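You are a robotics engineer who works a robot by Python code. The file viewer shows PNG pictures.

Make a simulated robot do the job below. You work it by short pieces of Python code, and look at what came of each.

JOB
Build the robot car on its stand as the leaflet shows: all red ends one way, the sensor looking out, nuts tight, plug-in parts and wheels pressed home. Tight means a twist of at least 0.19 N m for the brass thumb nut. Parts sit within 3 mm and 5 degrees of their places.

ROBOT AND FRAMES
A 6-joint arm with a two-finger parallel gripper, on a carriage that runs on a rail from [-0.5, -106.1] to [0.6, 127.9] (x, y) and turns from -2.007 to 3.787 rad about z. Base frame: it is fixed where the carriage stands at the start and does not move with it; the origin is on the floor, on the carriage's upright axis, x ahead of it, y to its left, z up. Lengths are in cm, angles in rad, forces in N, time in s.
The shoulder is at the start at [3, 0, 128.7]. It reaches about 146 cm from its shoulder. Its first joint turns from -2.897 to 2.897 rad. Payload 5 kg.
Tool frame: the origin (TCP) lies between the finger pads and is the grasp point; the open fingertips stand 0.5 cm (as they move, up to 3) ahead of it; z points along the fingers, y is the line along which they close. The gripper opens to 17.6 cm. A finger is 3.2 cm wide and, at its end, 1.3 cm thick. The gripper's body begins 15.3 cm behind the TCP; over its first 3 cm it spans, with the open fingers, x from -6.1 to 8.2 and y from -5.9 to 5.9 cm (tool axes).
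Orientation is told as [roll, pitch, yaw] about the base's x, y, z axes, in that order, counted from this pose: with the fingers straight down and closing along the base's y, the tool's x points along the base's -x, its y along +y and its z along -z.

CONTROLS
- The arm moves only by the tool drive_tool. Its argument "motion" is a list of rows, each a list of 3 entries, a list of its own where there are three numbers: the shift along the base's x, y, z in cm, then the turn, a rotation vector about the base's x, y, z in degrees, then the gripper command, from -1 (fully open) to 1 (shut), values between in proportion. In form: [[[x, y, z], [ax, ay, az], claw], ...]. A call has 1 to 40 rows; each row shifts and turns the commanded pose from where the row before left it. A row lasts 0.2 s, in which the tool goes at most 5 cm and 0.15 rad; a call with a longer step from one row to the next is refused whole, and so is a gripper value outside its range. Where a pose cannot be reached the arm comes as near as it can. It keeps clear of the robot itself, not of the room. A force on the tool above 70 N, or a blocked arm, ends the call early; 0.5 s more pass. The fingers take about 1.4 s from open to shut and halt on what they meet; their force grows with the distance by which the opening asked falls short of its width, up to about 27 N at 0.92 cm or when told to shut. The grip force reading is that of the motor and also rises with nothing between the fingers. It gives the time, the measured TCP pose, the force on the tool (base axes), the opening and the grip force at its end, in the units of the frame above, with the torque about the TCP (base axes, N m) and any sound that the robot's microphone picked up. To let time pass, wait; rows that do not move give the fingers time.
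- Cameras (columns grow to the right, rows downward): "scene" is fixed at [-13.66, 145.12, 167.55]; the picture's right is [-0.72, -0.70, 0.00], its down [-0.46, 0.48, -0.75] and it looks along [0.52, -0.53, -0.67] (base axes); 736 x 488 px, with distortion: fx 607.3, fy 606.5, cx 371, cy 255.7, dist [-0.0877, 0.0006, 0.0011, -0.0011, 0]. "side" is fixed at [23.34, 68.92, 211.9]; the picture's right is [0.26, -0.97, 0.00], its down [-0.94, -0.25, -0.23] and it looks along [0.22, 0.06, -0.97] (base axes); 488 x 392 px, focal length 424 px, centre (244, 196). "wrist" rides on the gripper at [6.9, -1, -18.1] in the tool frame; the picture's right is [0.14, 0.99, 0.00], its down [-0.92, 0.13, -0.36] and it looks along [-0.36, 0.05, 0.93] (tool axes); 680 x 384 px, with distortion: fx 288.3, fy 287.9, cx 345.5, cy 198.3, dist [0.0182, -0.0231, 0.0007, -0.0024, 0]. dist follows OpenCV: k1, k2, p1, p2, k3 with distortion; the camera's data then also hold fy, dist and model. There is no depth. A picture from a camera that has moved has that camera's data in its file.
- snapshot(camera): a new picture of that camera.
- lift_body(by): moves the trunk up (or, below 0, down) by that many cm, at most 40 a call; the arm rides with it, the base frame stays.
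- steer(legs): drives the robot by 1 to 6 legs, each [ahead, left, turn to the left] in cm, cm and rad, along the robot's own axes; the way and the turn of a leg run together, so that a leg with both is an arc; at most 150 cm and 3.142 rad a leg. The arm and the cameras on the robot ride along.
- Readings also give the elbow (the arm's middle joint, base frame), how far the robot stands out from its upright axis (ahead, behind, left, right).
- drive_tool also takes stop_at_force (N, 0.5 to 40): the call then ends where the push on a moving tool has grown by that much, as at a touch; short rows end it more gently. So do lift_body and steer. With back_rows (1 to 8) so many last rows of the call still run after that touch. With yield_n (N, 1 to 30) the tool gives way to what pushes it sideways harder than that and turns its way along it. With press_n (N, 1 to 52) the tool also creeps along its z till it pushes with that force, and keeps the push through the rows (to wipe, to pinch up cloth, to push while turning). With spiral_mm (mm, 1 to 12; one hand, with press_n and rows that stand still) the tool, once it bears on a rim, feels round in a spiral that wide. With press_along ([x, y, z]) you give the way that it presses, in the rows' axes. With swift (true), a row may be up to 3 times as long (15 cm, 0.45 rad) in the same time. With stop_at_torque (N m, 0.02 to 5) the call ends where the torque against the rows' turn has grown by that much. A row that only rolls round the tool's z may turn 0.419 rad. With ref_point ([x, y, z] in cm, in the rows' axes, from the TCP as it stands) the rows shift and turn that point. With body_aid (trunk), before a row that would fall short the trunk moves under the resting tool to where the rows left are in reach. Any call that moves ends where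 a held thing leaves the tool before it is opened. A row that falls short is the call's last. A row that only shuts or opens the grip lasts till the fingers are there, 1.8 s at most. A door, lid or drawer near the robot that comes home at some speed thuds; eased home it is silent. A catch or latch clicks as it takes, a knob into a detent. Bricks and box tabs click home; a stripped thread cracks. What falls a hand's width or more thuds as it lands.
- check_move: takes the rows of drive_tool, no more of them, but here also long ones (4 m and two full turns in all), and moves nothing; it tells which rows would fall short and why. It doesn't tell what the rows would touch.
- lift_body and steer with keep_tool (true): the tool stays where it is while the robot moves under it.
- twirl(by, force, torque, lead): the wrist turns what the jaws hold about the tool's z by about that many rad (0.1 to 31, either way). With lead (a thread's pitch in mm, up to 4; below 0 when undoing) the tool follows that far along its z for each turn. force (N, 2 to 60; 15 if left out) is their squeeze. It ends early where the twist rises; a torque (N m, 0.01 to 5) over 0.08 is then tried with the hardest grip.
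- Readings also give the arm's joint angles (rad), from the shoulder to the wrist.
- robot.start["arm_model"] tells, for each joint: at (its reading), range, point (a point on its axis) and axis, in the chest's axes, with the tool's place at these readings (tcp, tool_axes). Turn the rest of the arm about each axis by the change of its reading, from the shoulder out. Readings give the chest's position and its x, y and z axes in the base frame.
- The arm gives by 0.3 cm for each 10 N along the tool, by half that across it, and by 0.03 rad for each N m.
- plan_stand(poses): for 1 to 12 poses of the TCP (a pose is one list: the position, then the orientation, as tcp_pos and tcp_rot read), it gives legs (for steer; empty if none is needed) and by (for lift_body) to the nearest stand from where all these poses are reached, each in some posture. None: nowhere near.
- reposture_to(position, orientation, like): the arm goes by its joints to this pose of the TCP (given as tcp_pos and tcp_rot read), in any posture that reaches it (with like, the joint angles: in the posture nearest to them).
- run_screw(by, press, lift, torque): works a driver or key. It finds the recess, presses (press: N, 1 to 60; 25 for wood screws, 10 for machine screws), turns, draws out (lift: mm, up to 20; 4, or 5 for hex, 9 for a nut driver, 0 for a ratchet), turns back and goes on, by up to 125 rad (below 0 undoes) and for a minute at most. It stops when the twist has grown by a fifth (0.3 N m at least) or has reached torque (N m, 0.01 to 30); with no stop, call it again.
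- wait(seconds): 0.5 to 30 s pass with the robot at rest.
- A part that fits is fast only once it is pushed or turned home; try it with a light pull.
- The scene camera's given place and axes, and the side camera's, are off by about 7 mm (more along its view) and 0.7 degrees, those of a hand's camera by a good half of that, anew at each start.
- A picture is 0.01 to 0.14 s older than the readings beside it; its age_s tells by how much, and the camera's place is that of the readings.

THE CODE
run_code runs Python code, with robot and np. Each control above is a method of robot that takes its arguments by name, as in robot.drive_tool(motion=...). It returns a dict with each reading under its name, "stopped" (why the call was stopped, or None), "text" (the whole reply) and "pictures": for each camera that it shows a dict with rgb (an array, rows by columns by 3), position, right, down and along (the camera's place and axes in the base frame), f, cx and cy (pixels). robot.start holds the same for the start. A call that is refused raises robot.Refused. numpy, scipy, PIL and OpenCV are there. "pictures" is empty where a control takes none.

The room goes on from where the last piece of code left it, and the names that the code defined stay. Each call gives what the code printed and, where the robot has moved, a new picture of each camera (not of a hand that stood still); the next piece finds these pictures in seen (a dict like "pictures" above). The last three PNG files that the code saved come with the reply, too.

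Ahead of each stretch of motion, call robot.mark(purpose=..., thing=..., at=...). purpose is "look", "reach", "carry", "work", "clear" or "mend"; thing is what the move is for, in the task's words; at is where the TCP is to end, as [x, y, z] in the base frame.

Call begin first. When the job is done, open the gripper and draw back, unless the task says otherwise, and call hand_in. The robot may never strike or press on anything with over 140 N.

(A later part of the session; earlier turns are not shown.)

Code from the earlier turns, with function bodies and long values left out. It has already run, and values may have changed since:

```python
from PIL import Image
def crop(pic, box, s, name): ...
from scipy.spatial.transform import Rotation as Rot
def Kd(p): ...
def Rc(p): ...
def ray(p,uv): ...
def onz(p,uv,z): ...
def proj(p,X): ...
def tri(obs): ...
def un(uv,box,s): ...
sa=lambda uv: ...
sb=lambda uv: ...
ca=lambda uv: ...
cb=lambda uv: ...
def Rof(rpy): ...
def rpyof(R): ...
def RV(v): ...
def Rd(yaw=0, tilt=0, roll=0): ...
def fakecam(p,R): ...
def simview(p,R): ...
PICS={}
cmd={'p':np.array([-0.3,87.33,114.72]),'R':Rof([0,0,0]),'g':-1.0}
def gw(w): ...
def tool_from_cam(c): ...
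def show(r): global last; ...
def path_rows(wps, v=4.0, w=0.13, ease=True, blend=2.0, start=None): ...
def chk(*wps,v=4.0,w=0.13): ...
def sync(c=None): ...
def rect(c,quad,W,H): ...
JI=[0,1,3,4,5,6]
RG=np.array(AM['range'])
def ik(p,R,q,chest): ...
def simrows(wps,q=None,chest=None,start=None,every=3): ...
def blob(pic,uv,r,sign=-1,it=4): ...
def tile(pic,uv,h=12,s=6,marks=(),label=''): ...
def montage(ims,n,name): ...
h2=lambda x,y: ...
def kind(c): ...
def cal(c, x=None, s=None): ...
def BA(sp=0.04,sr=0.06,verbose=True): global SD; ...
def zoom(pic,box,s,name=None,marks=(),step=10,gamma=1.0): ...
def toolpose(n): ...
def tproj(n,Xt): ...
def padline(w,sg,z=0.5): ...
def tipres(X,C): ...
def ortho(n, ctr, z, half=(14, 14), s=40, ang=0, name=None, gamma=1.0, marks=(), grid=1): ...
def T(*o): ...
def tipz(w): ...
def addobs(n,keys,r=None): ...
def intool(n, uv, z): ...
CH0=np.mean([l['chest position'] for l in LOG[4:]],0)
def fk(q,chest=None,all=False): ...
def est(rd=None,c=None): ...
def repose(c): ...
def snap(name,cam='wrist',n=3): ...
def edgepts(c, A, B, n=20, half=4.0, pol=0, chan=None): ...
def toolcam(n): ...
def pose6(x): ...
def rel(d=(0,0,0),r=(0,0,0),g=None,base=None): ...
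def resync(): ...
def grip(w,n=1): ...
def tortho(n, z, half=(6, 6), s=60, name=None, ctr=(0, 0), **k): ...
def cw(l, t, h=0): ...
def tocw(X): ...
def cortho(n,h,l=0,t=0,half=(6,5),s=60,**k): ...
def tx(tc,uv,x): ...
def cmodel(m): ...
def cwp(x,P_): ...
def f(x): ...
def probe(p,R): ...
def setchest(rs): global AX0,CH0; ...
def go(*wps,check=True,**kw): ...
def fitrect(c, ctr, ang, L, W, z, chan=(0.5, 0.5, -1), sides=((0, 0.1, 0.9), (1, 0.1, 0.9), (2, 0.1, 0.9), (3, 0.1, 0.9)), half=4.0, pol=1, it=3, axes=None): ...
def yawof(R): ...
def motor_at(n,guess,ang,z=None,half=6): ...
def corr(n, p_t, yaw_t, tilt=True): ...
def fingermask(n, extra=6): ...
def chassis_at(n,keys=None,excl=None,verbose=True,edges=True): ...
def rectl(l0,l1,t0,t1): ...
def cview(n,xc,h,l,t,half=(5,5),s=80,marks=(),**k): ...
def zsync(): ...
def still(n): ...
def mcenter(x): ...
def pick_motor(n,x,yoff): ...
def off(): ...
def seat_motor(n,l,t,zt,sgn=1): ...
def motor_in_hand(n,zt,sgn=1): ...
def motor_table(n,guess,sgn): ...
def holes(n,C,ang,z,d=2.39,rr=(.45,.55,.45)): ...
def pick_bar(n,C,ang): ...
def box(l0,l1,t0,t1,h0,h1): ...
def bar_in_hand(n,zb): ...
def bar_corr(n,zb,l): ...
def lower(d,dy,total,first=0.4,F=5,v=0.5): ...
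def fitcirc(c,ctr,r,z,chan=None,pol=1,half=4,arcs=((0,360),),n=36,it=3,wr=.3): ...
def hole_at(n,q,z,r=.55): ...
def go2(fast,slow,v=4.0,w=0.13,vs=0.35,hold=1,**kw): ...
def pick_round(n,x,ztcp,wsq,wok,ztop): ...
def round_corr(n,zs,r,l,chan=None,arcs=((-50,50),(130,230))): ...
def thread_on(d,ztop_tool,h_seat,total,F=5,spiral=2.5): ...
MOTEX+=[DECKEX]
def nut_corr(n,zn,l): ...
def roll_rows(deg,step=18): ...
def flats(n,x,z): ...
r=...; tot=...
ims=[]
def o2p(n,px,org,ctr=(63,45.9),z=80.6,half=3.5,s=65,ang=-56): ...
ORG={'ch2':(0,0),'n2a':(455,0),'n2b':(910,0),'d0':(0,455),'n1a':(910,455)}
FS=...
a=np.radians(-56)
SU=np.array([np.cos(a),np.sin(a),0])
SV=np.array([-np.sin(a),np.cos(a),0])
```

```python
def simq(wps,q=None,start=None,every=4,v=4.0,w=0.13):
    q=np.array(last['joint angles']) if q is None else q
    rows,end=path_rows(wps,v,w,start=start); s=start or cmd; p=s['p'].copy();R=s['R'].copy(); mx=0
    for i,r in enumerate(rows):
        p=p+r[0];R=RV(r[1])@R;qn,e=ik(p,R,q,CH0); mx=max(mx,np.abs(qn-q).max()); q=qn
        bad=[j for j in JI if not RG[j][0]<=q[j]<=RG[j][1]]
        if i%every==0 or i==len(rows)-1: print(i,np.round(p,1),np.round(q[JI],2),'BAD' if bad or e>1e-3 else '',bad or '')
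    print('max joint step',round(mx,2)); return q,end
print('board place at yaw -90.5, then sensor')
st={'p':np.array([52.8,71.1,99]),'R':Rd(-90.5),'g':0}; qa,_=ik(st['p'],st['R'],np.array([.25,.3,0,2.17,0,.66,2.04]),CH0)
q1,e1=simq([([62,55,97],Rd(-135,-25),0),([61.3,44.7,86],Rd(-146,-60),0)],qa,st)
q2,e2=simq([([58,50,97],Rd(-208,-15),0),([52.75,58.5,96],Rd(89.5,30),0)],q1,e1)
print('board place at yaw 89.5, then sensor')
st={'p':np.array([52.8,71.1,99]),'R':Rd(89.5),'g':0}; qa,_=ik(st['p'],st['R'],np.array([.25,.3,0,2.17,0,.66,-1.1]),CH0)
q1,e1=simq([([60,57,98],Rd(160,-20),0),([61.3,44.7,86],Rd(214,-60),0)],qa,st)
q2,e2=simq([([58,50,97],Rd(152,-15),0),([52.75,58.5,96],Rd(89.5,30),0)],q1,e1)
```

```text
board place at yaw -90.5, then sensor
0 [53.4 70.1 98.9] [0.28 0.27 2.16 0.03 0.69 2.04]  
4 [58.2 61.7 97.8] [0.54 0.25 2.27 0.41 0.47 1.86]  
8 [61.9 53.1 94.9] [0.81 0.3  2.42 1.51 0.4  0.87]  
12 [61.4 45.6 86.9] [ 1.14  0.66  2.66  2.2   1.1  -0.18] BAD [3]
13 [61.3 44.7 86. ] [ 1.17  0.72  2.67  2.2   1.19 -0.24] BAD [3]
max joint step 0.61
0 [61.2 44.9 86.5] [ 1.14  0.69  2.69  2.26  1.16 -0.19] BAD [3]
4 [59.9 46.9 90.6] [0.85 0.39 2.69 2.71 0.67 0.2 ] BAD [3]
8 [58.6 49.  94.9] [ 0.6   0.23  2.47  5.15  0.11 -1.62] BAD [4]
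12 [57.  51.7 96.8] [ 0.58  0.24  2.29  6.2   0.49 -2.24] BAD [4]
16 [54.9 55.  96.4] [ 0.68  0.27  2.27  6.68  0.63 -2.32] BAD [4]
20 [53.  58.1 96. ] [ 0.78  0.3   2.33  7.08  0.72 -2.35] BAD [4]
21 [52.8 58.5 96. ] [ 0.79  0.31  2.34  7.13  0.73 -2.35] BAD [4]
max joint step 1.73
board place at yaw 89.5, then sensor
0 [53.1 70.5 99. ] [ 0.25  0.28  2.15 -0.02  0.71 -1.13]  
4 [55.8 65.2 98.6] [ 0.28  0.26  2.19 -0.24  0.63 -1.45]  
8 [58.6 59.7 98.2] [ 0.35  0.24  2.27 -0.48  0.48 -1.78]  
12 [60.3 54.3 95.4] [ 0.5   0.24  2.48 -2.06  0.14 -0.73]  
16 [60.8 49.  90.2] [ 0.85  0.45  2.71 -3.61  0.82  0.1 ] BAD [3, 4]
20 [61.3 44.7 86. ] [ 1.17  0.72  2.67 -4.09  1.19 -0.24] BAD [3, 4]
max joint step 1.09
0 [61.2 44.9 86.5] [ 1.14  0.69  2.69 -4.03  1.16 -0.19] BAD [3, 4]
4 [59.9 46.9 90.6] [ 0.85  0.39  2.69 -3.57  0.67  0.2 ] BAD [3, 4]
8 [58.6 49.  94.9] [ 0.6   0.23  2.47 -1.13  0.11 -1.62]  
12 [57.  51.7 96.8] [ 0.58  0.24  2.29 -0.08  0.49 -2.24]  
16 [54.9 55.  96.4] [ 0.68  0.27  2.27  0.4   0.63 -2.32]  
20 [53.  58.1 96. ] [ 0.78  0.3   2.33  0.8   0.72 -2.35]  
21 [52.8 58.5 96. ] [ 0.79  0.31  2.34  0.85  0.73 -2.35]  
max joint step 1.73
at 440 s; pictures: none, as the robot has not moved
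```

```python
def Rslerp(Ra,Rb,f): return Rot.from_rotvec(Rot.from_matrix(Rb@Ra.T).as_rotvec()*f).as_matrix()@Ra
CH_now=CH0.copy()
def atstand(y):
    global CH0
    CH0=CH_now+[0.0047*(y-43.8),y-43.8,0]
for y in(65,98):
    atstand(y)
    for y0,q7 in((-90.5,1.2),(89.5,-1.9)):
        print('== carriage',y,'from yaw',y0)
        st={'p':np.array([52.8,71.1,99]),'R':Rd(y0),'g':0}; qa,_=ik(st['p'],st['R'],np.array([1.0,.3,0,2.17,0,.66,q7]),CH0); print(qa[JI])
        q1,e1=simq([([61.3,44.7,86],Rd(214,-60),0)],qa,st,every=6)
        q2,e2=simq([([52.75,58.5,96],Rd(89.5,30),0)],q1,e1,every=6)
CH0=CH_now.copy()
```

```text
== carriage 65 from yaw -90.5
[0.633 0.205 2.264 0.    0.672 1.662]
0 [53.1 70.1 98.5] [0.68 0.21 2.28 0.06 0.64 1.6 ]  
6 [57.4 56.8 91.9] [1.23 0.38 2.41 1.26 0.6  0.4 ]  
12 [61.3 44.7 86. ] [1.55 0.72 2.4  1.7  1.04 0.03]  
max joint step 0.24
0 [61.1 45.  86.2] [1.54 0.7  2.41 1.72 1.02 0.07]  
6 [58.6 49.1 89.2] [1.37 0.47 2.5  1.82 0.67 0.9 ]  
12 [55.9 53.4 92.3] [1.22 0.34 2.39 1.05 0.5  2.5 ]  
18 [53.3 57.6 95.4] [1.18 0.36 2.24 0.62 0.82 3.64] BAD [6]
20 [52.8 58.5 96. ] [1.18 0.37 2.22 0.61 0.9  3.78] BAD [6]
max joint step 0.3
== carriage 65 from yaw 89.5
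[ 0.633  0.205  2.265  0.     0.672 -1.48 ]
0 [53.  70.5 98.7] [ 0.64  0.2   2.28 -0.03  0.63 -1.51]  
6 [55.7 62.2 94.6] [ 0.78  0.2   2.54 -1.83  0.04 -0.47]  
12 [58.4 53.6 90.4] [ 1.21  0.42  2.67 -3.85  0.74  0.45] BAD [3, 4]
18 [61.1 45.3 86.3] [ 1.54  0.7   2.43 -4.53  1.03  0.05] BAD [4]
19 [61.3 44.7 86. ] [ 1.55  0.72  2.4  -4.58  1.04  0.03] BAD [4]
max joint step 1.36
0 [61.1 45.  86.2] [ 1.54  0.7   2.41 -4.56  1.02  0.07] BAD [4]
6 [58.6 49.1 89.2] [ 1.37  0.47  2.5  -4.47  0.67  0.9 ] BAD [4]
12 [55.9 53.4 92.3] [ 1.22  0.34  2.39 -5.23  0.5   2.5 ] BAD [4]
18 [53.3 57.6 95.4] [ 1.18  0.36  2.24 -5.66  0.82  3.64] BAD [4, 6]
20 [52.8 58.5 96. ] [ 1.18  0.37  2.22 -5.67  0.9   3.78] BAD [4, 6]
max joint step 0.3
== carriage 98 from yaw -90.5
[1.238 0.295 2.12  0.    0.727 1.057]
0 [53.1 70.1 98.5] [1.27 0.31 2.11 0.06 0.73 1.01]  
6 [57.4 56.8 91.9] [1.65 0.59 1.93 0.76 0.91 0.58]  
12 [61.3 44.7 86. ] [1.83 0.88 1.76 1.19 1.18 0.54]  
max joint step 0.14
0 [61.1 45.  86.2] [1.83 0.86 1.79 1.19 1.15 0.59]  
6 [58.6 49.1 89.2] [1.75 0.66 1.96 1.1  0.85 1.39]  
12 [55.9 53.4 92.3] [1.64 0.56 1.92 0.63 0.82 2.57]  
18 [53.3 57.6 95.4] [1.58 0.58 1.79 0.37 1.14 3.51] BAD [6]
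20 [52.8 58.5 96. ] [1.58 0.59 1.76 0.36 1.22 3.66] BAD [6]
max joint step 0.2
== carriage 98 from yaw 89.5
[ 1.238  0.295  2.12   0.     0.727 -2.085]
0 [53.  70.5 98.7] [ 1.25  0.29  2.13  0.    0.69 -2.14]  
6 [55.7 62.2 94.6] [ 1.45  0.34  2.28  0.93  0.28 -3.83] BAD [6]
12 [58.4 53.6 90.4] [ 1.71  0.56  2.19  1.54  0.71 -5.31] BAD [6]
18 [61.1 45.3 86.3] [ 1.83  0.85  1.8   1.21  1.15 -5.72] BAD [6]
19 [61.3 44.7 86. ] [ 1.83  0.88  1.76  1.19  1.18 -5.74] BAD [6]
max joint step 0.49
0 [61.1 45.  86.2] [ 1.83  0.86  1.79  1.19  1.15 -5.7 ] BAD [6]
6 [58.6 49.1 89.2] [ 1.75  0.66  1.96  1.1   0.85 -4.9 ] BAD [6]
12 [55.9 53.4 92.3] [ 1.64  0.56  1.92  0.63  0.82 -3.72] BAD [6]
18 [53.3 57.6 95.4] [ 1.58  0.58  1.79  0.37  1.14 -2.78]  
20 [52.8 58.5 96. ] [ 1.58  0.59  1.76  0.36  1.22 -2.62]  
max joint step 0.2
at 440 s; pictures: none, as the robot has not moved
```

```python
q=np.array([82.3,23.7]); yw=-125
robot.mark(purpose='clear',thing='second nut',at=[52.9,63.7,97.5])
robot.mark(purpose='reach',thing='controller board',at=[*q.round(2),83.4])
go(rel([0,0,2.2]),([58,57,97.3],Rd(-75),gw(5)),([81.5,24.8,90],Rd(yw),gw(6.4)),([*q,86.5],Rd(yw),None),v=4.3,hold=1)
c=snap('c0')
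p,R=toolpose('c0'); tortho('c0',p[2]-81.0,half=(5,4),s=110,name='a.png',gamma=.8)
s=snap('sc12','scene',4); zoom('sc12',(405,110,455,150),16,'b.png')
```

```text
t 443.4 p [82.1, 23.58, 86.87] rpy [  -0.1   -0.1 -124.7] F [-0.2, -0.2, -0.3] T [0.01, -0.01, 0.01] w 6.33 ff 0.0 stop None
   | joints allow a turn about the tool's z of: [1.047, -4.887]
   err [-0.2  -0.12  0.37] [-0.03  0.16  0.27] q [0.986, 0.714, 0.0, 1.63, -0.002, 0.799, 1.908]
   est tcp [82.145 23.591 86.875] rpy [  -0.086   -0.117 -124.751]
at 443 s; pictures: scene, wrist, side, a.png, b.png
```

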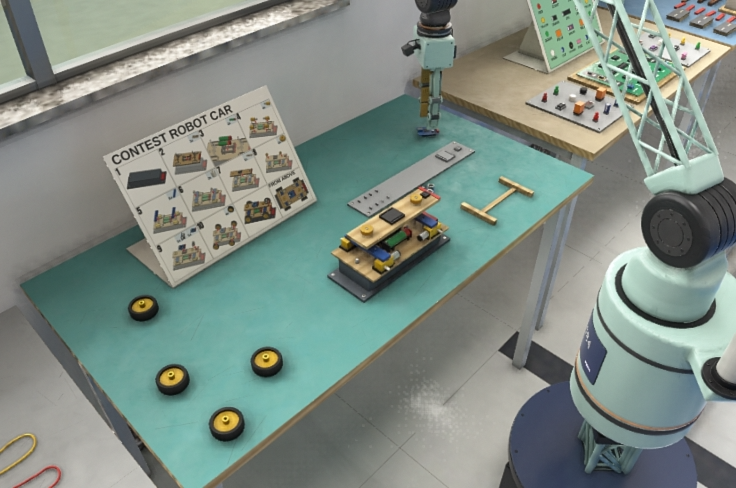

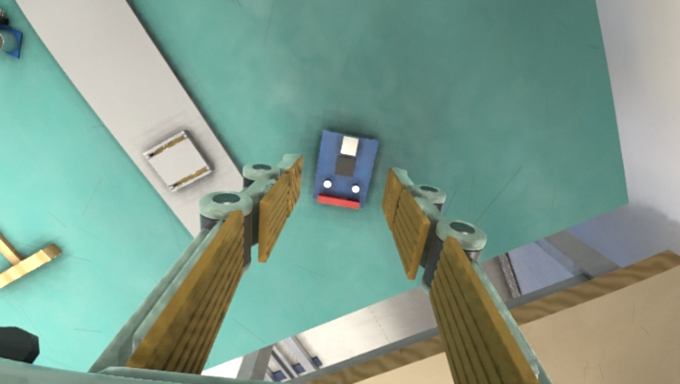

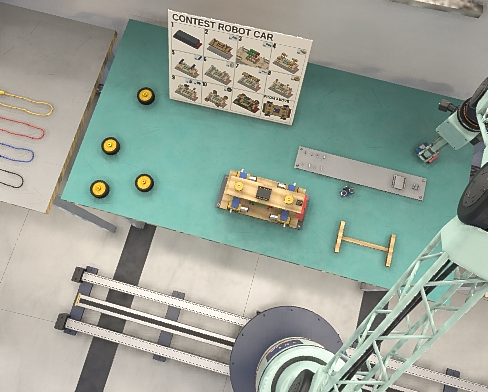

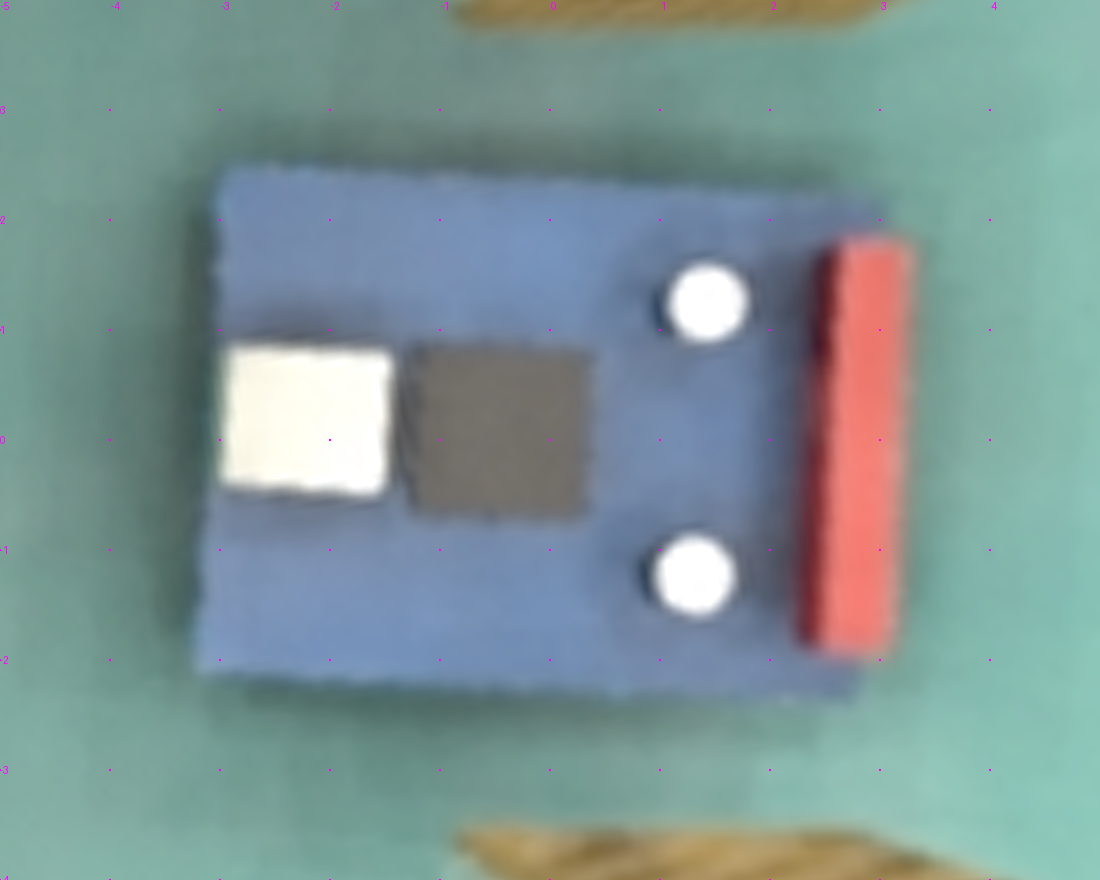

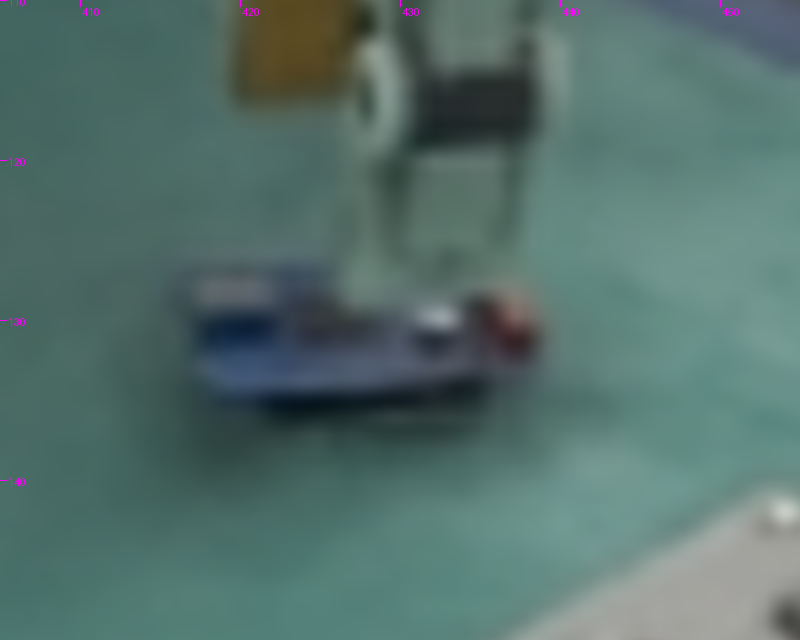

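```python
print(cmd)
print({k:v for k,v in last.items() if k not in('pictures','text')})
from PIL import Image
Image.fromarray(PICS['c0']['rgb']).save('/tmp/c0.png')
```

```text
{'p': array([82.3, 23.7, 86.5]), 'R': array([[ 0.574,  0.819,  0.   ],
       [ 0.819, -0.574,  0.   ],
       [ 0.   ,  0.   , -1.   ]]), 'g': 0.2727272727272727}
{'stopped': None, 'time': 443.4, 'tcp_pos': [82.1, 23.58, 86.87], 'tcp_rot': [-0.002, -0.002, -2.177], 'contact_force': [-0.2, -0.2, -0.3], 'wrist_torque': [0.01, -0.01, 0.01], 'width': 6.33, 'finger_force': 0.0, 'joint angles': [0.986, 0.714, 0.0, 1.63, -0.002, 0.799, 1.908], 'elbow': [46.74, 33.25, 149.73], "joints allow a turn about the tool's z of": [1.047, -4.887], 'trunk travel left (down, up)': [-0.4, 34.6], 'robot x, y, heading': [0.42, 43.81, 0.717], 'stands out': [80.7, 124.1, 89.4, 138.9], 'chest position': [0.18, 43.77, 103.63], 'chest axes': [[0.7548, 0.6559, 0.0], [-0.6559, 0.7548, 0.0], [0.0, 0.0, 1.0]]}
at 443 s; pictures: c0.png
```

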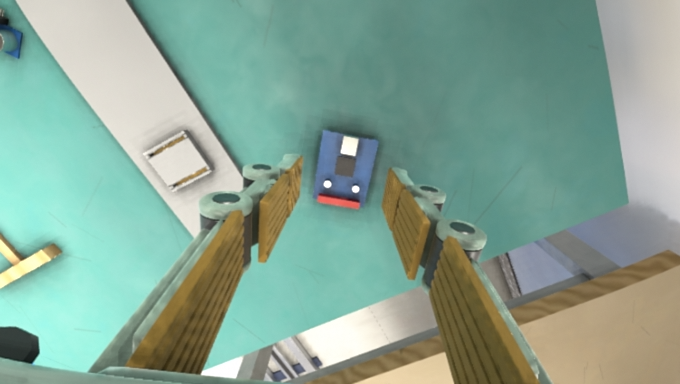

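```python
snap('s_a','scene'); snap('d_a','side')
Image.fromarray(PICS['s_a']['rgb']).resize((1472,976),Image.LANCZOS).save('/tmp/s_a.png')
Image.fromarray(PICS['d_a']['rgb']).resize((1464,1176),Image.LANCZOS).save('/tmp/d_a.png')
```

```text
at 443 s; pictures: s_a.png, d_a.png
```

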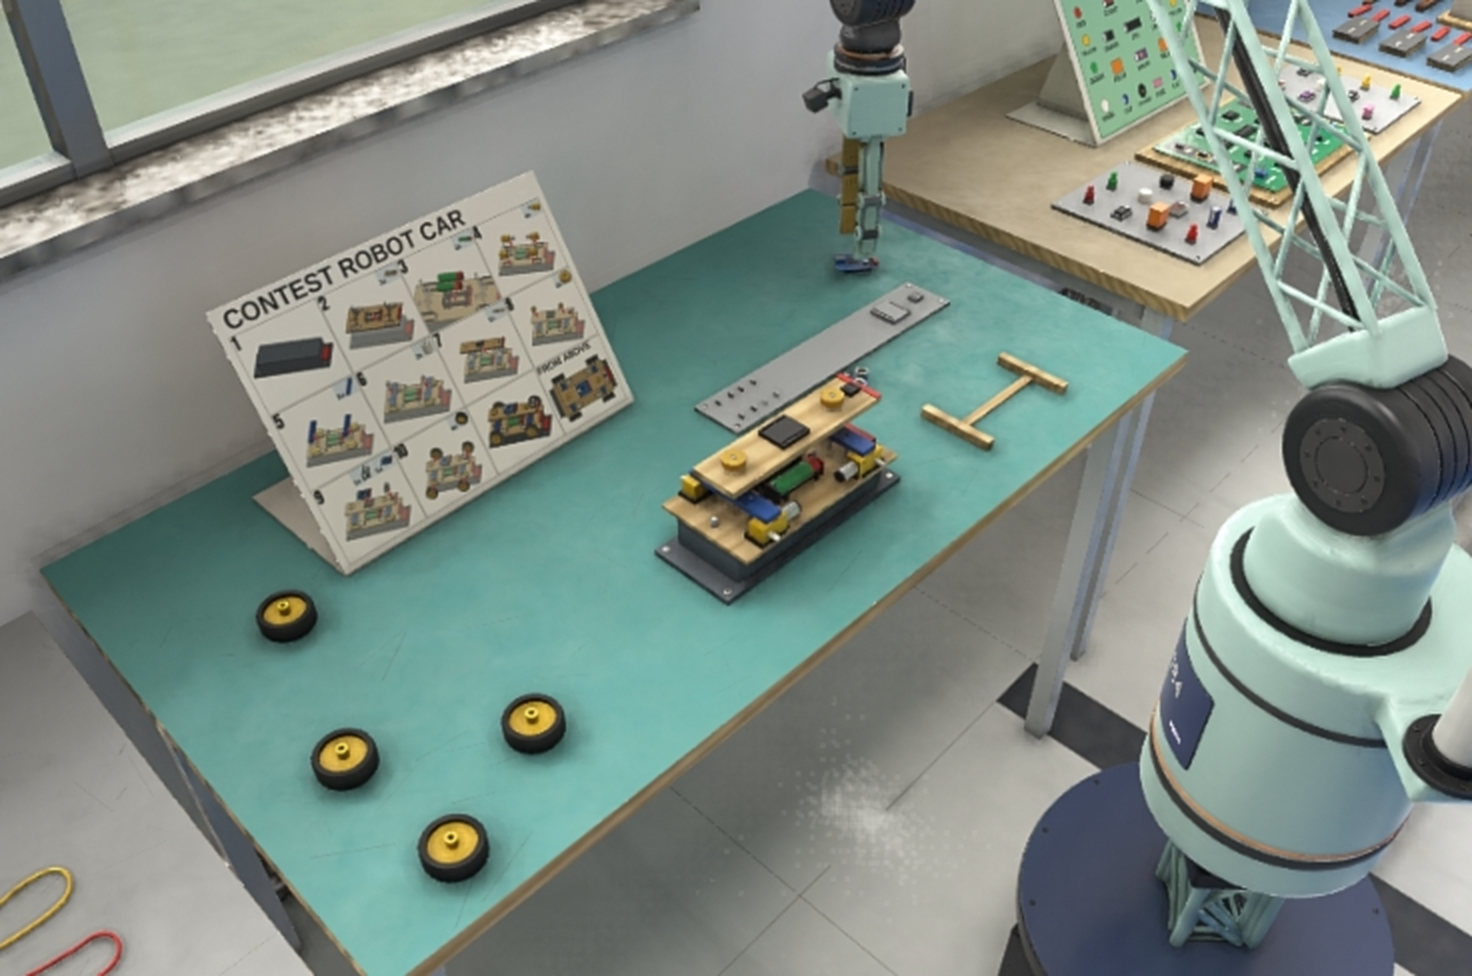

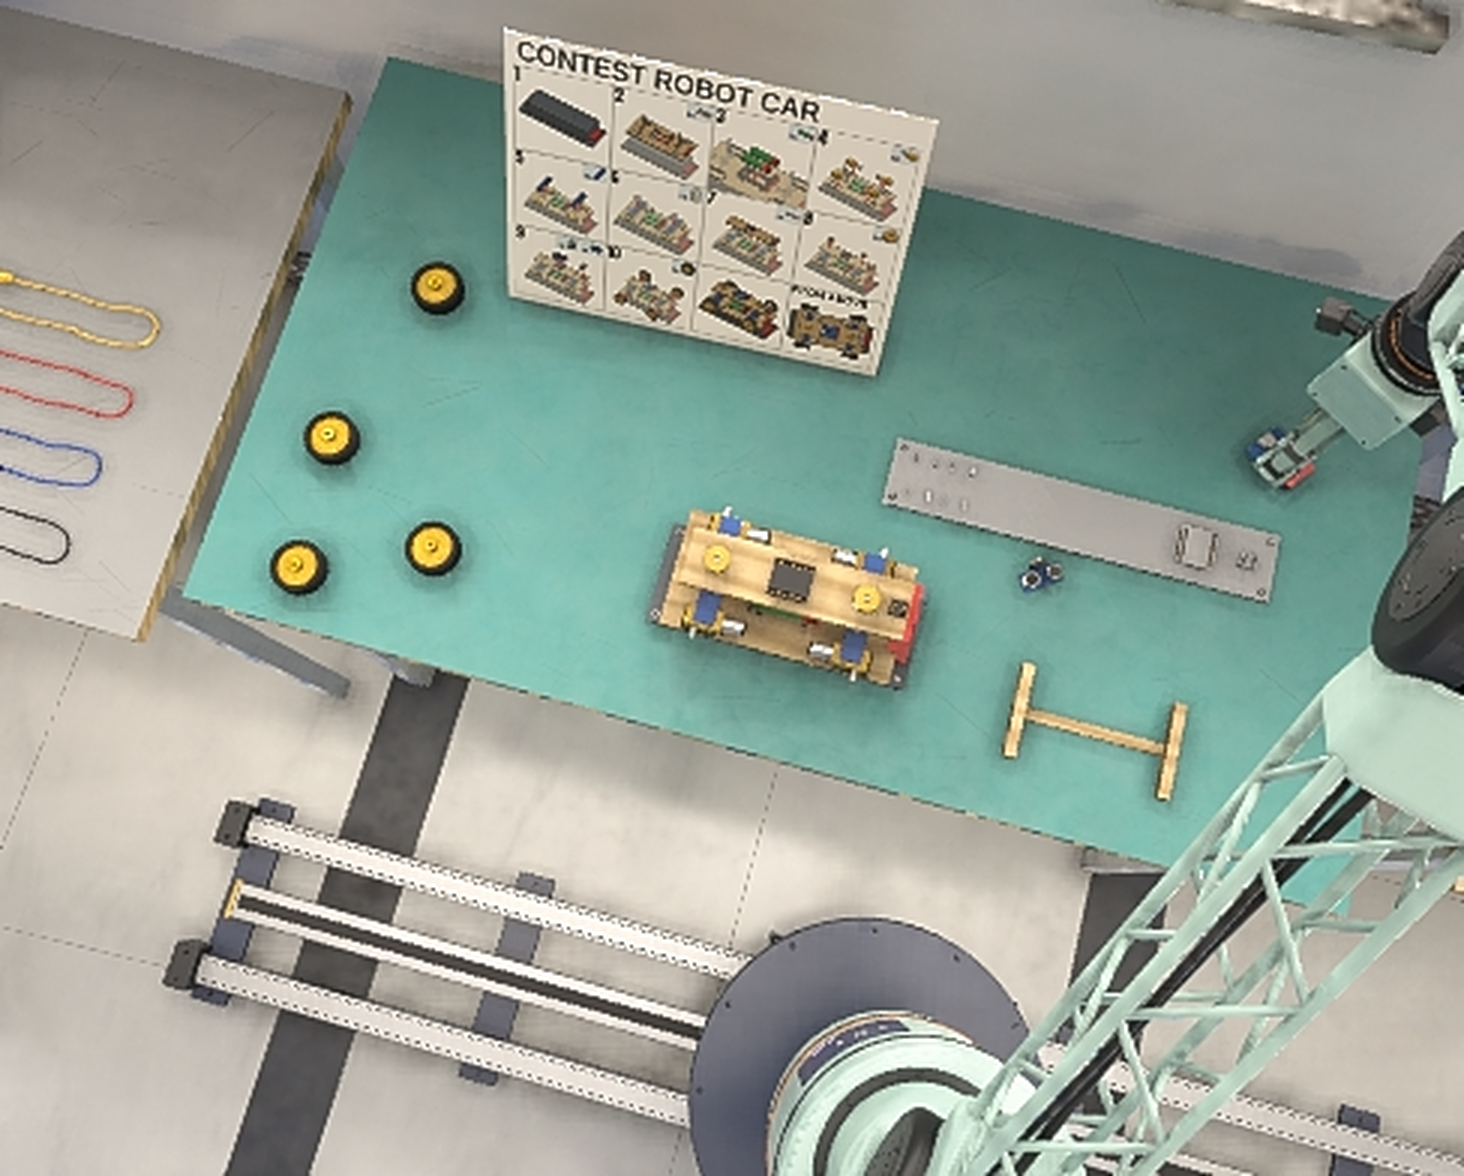

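```python
zoom('c0',(290,115,400,225),9,'/tmp/z.png')
```

```text
at 443 s; pictures: z.png
```

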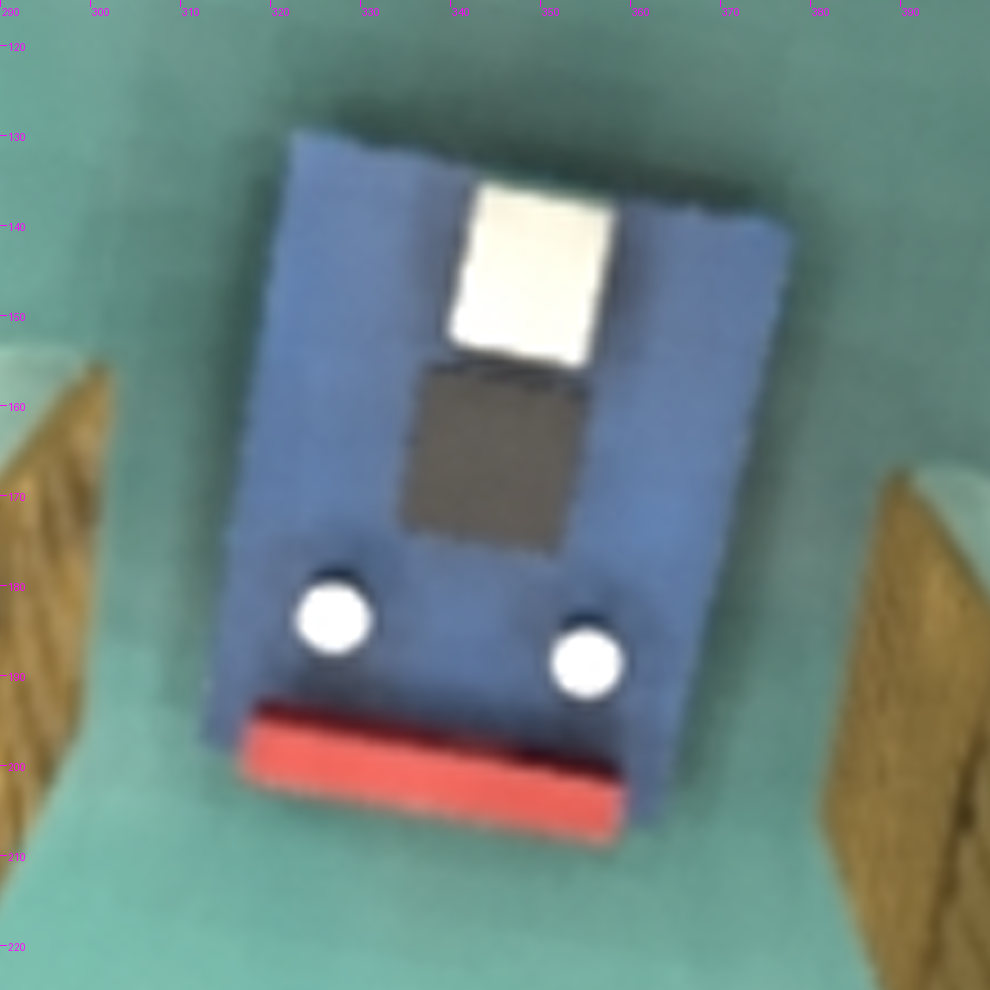

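```python
c=cal('c0')
for z in (80.8,81.0,81.2):
    x,rms,Q=fitrect(c,(82.27,23.62),-127.1,6.0,4.6,z,chan=(0,-1,1),sides=((1,.15,.95),(3,.05,.85),(2,.05,.3),(2,.7,.95)),half=3)
    print(z,x,rms)
x,rms,Q=fitrect(c,(82.27,23.62),-127.1,6.0,4.6,81.0,chan=(0,-1,1),sides=((1,.15,.95),(3,.05,.85),(2,.05,.3),(2,.7,.95)),half=3)
zoom('c0',(290,115,400,225),9,'/tmp/z.png',marks=[(proj(c,Q),'yellow')])
print(toolpose('c0')[0],np.degrees(rpyof(toolpose('c0')[1])))
```

```text
80.8 [  82.226   23.629 -127.628    6.       4.678] 0.14193324813605887
81.0 [  82.238   23.659 -127.621    6.       4.64 ] 0.1438411842181167
81.2 [  82.25    23.688 -127.63     6.       4.602] 0.13827751983496583
[82.145 23.591 86.875] [  -0.086   -0.117 -124.751]
at 443 s; pictures: z.png
```

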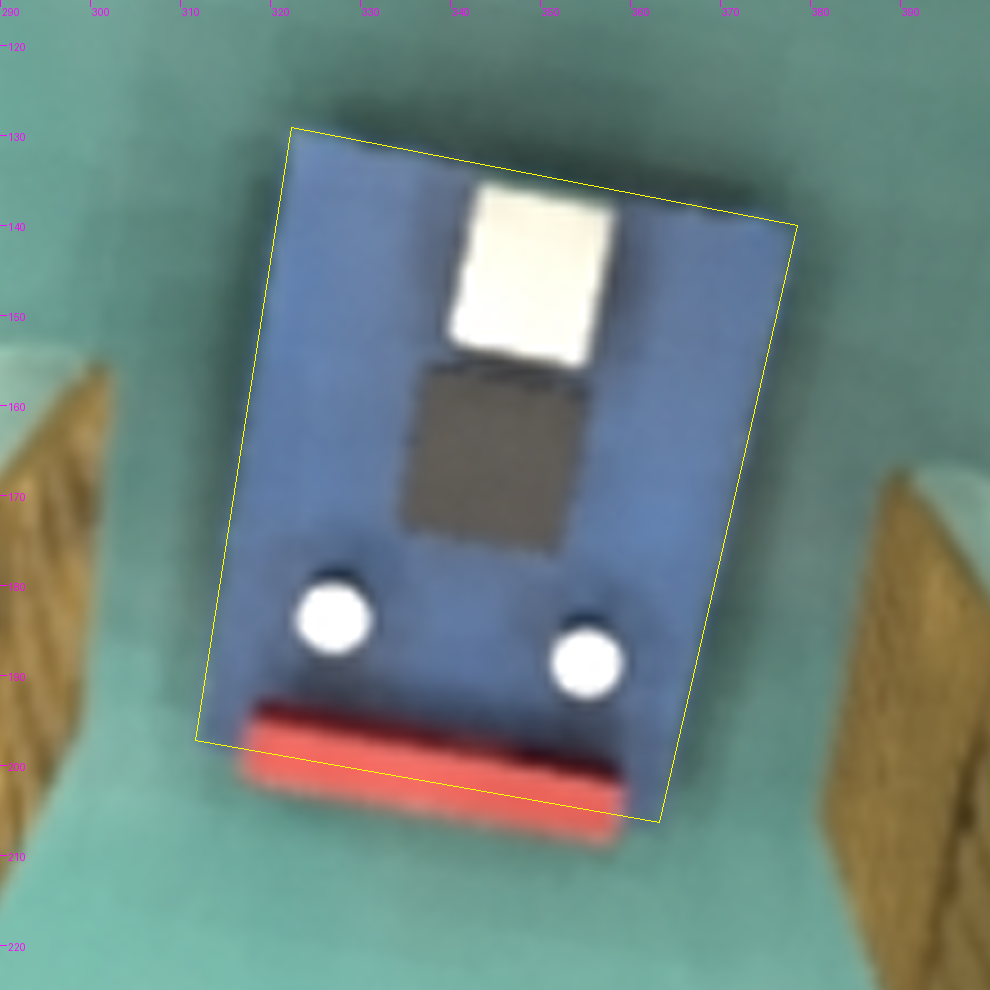

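```python
robot.mark(purpose='reach',thing='controller board',at=[82.24,23.65,83.45])
p,R=corr('c0',(82.24,23.65,83.45),-127.6,tilt=False)
go((p,R,gw(5.9)),v=1.2,hold=1,stop_at_force=8)
snap('c1')
x,rms,Q=fitrect(cal('c1'),(82.24,23.65),-127.6,6.0,4.6,81.0,chan=(0,-1,1),sides=((1,.15,.95),(3,.05,.85),(2,.05,.3),(2,.7,.95)),half=3); print(x,rms)
zoom('c1',(270,125,410,265),7,'/tmp/z.png',marks=[(proj(cal('c1'),Q),'yellow')])
```

```text
t 445.3 p [82.11, 23.79, 83.06] rpy [  -0.3    0.2 -127.6] F [-0.1, -0.9, -0.8] T [-0.03, 0.02, -0.02] w 6.02 ff 0.0 stop None
   | joints allow a turn about the tool's z of: [1.047, -4.887]
   err [-0.28  0.03 -0.02] [0.31 0.12 0.25] q [0.986, 0.75, 0.0, 1.649, 0.007, 0.742, 1.95]
   est tcp [82.206 23.784 83.205] rpy [  -0.158    0.229 -127.542]
[  82.267   23.634 -127.709    6.       4.667] 0.15840990000890762
at 445 s; pictures: scene, wrist, side, z.png
```

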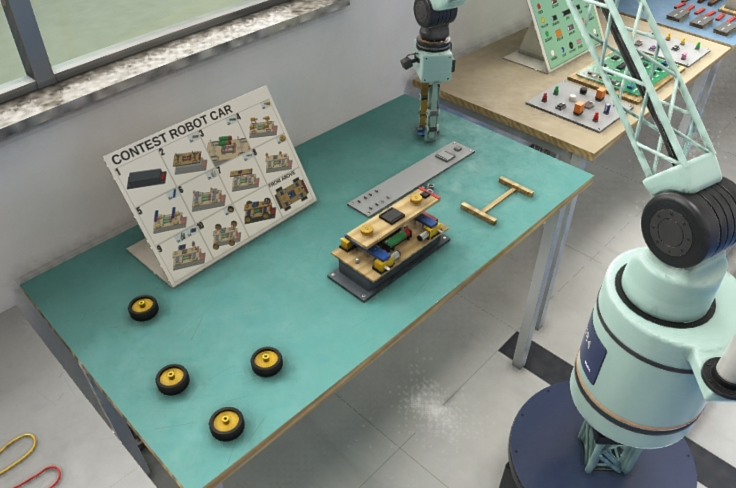

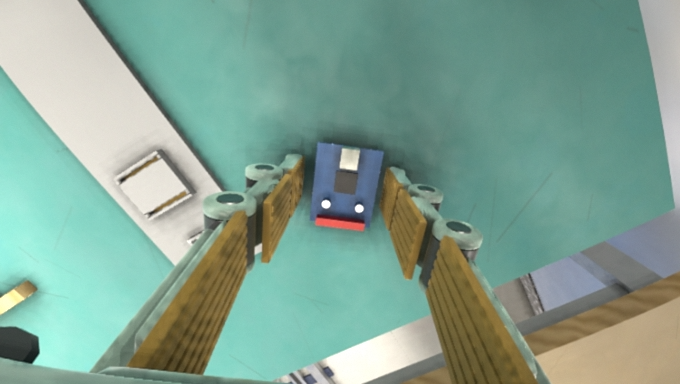

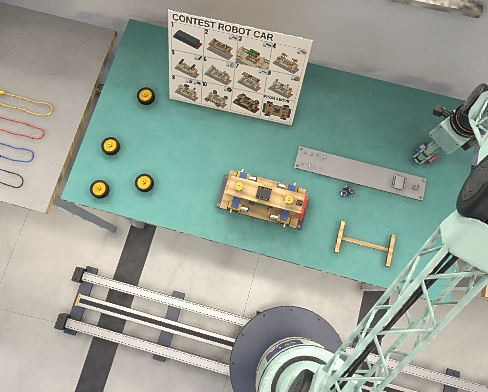

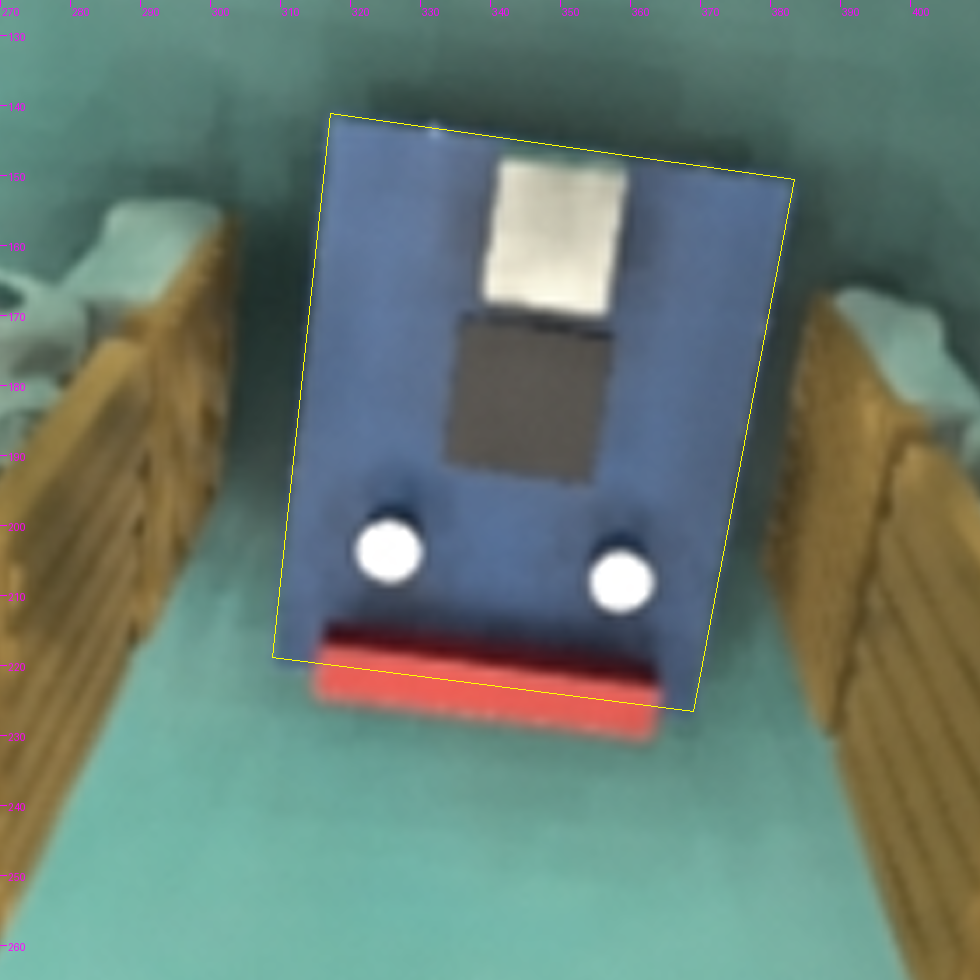

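```python
grip(3.4)
snap('c2')
robot.mark(purpose='carry',thing='controller board',at=[52.84,71.14,95.0])
go(rel((0,0,3)),((76,33,96),Rd(-117),None),((60,56,100.5),Rd(-95),None),((52.9,66.0,98.2),Rd(-90.5),None),v=4,hold=1)
snap('c3')
xc=chassis_at('c3',keys=[],excl=MOTEX)
cview('c3',xc,6.75,0,0,half=(5,4),s=100,name='/tmp/o.png')
zoom('c3',(270,70,420,260),6,'/tmp/z.png')
```

```text
t 446.0 p [82.13, 23.75, 83.08] rpy [  -0.2    0.2 -127.6] F [-0.2, 0.4, 1.0] T [0.0, 0.02, -0.02] w 4.58 ff 26.3 stop None
   | mean force: [-0.06, -0.21, 0.11] | joints allow a turn about the tool's z of: [1.047, -4.887]
   est tcp [82.196 23.771 83.132] rpy [  -0.18     0.207 -127.543]
t 449.9 p [52.68, 65.98, 98.44] rpy [ -0.3   0.  -90.2] F [-0.1, 0.6, -0.4] T [0.02, 0.01, 0.03] w 4.58 ff 26.1 stop None
   | joints allow a turn about the tool's z of: [1.047, -4.887]
   err [-0.22 -0.02  0.24] [0.   0.29 0.26] q [0.333, 0.26, 0.0, 2.197, 0.003, 0.688, 1.955]
   est tcp [52.71  65.979 98.444] rpy [ -0.26    0.008 -90.238]
   chassis [ 52.822  71.14  -90.386] [] 18 rms 0.68
at 450 s; pictures: scene, wrist, side, o.png, z.png
```

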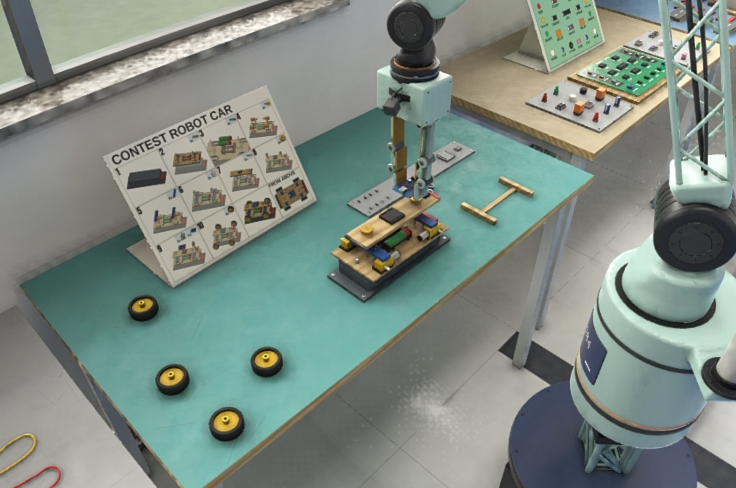

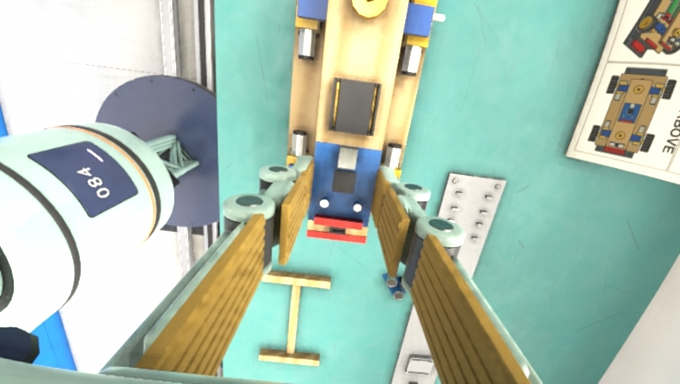

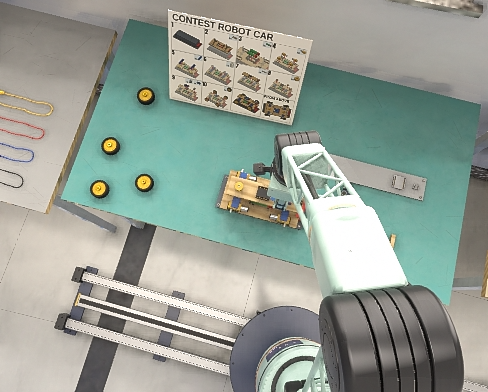

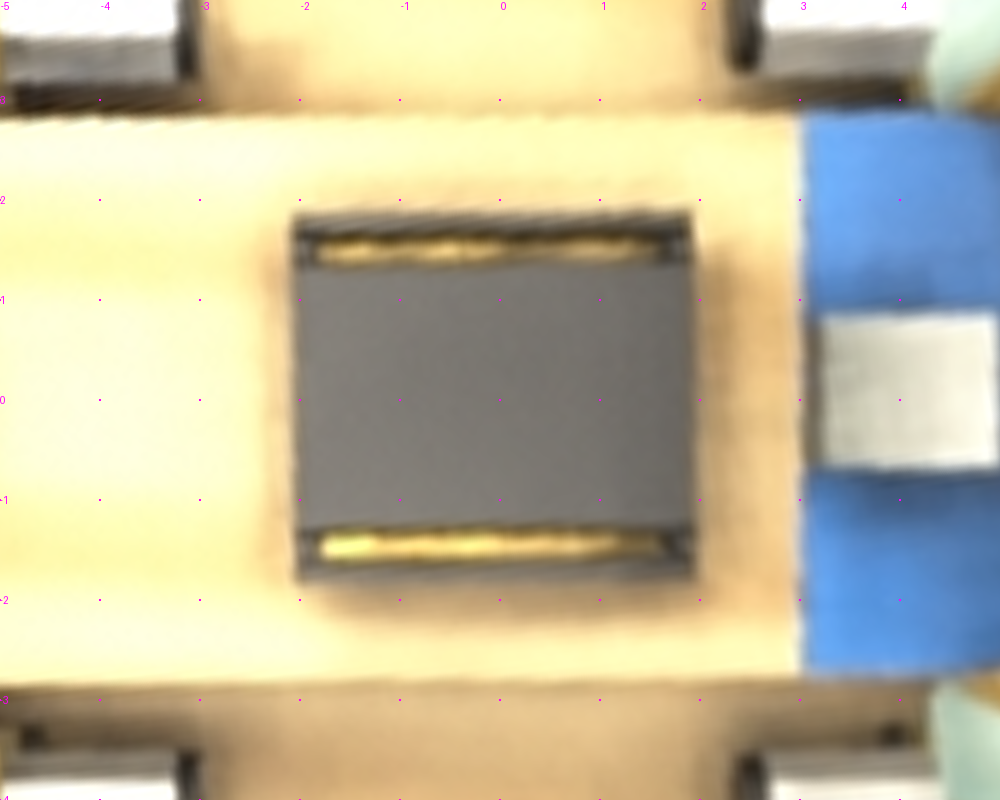

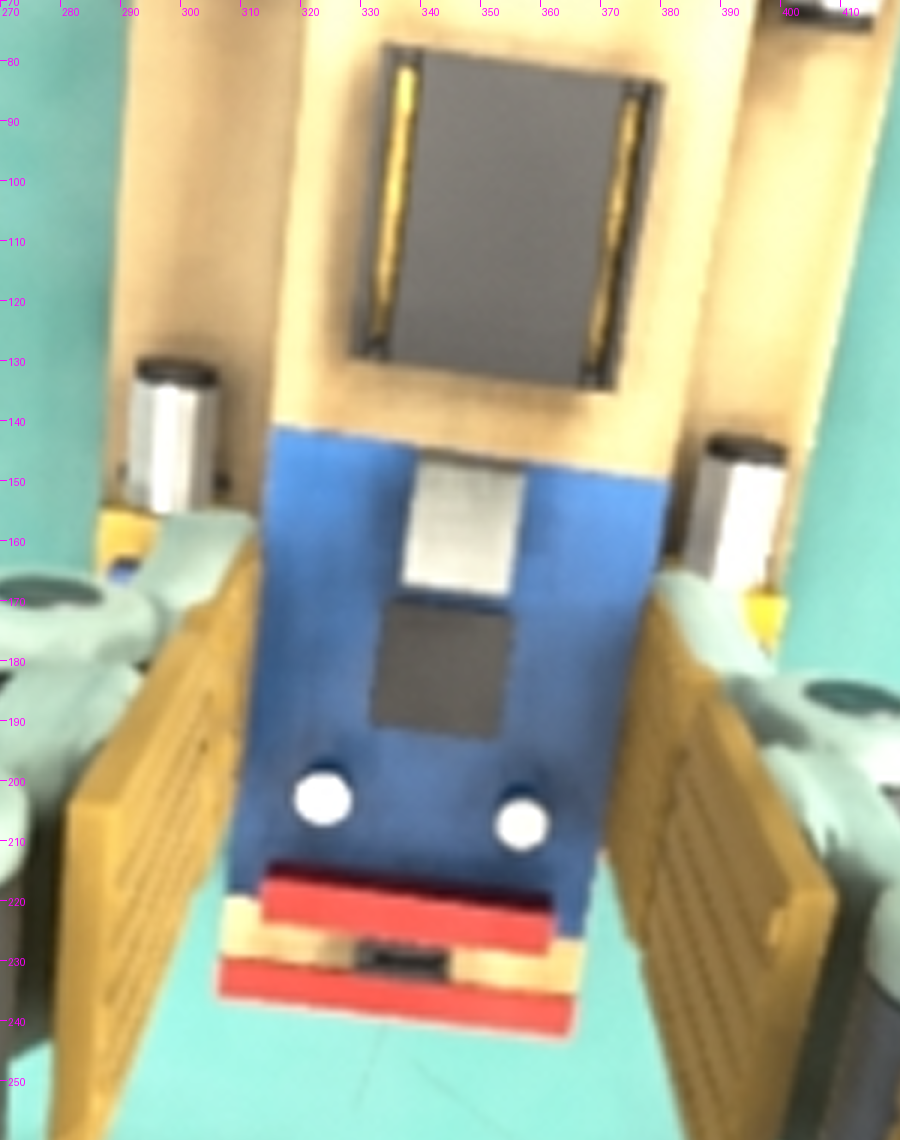

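```python
c=cal('c3')
for h in (6.6,6.75,6.9):
    xs,rms,Q=fitrect(c,(52.84,71.2),-90.4,4.0,3.65,85.4+h,chan=(-1,-1,-1),half=3); print(h,xs,rms,tocw([xs[0],xs[1],0]))
# board in the tool frame
tc=toolcam('c3')
for zt in (1.9,2.05,2.2):
    xb,rms,Qb=fitrect(tc,(0,0),0,6.0,4.6,zt,chan=(-1,0,1),sides=((0,.05,.3),(0,.7,.95),(1,.05,.95),(3,.05,.95),(2,.01,.09),(2,.91,.99)),half=3); print(zt,xb,rms)
zoom('c3',(560,0,680,190),7,'/tmp/z.png',gamma=1.6)
```

```text
6.6 [ 52.855  71.185 -90.149   4.069   3.701] 0.17670413027264997 [ -0.045   0.014 -85.4  ]
6.75 [ 52.85   71.195 -90.169   4.044   3.679] 0.17394957140143225 [ -0.055   0.009 -85.4  ]
6.9 [ 52.846  71.205 -90.152   4.018   3.657] 0.17107947648002625 [ -0.065   0.005 -85.4  ]
1.9 [0.017 0.001 0.528 5.924 4.533] 0.35445699280182347
2.05 [-0.033  0.007  0.486  5.97   4.566] 0.3628134621571398
2.2 [-0.084  0.013  0.495  6.014  4.599] 0.35993800254762814
at 450 s; pictures: z.png
```

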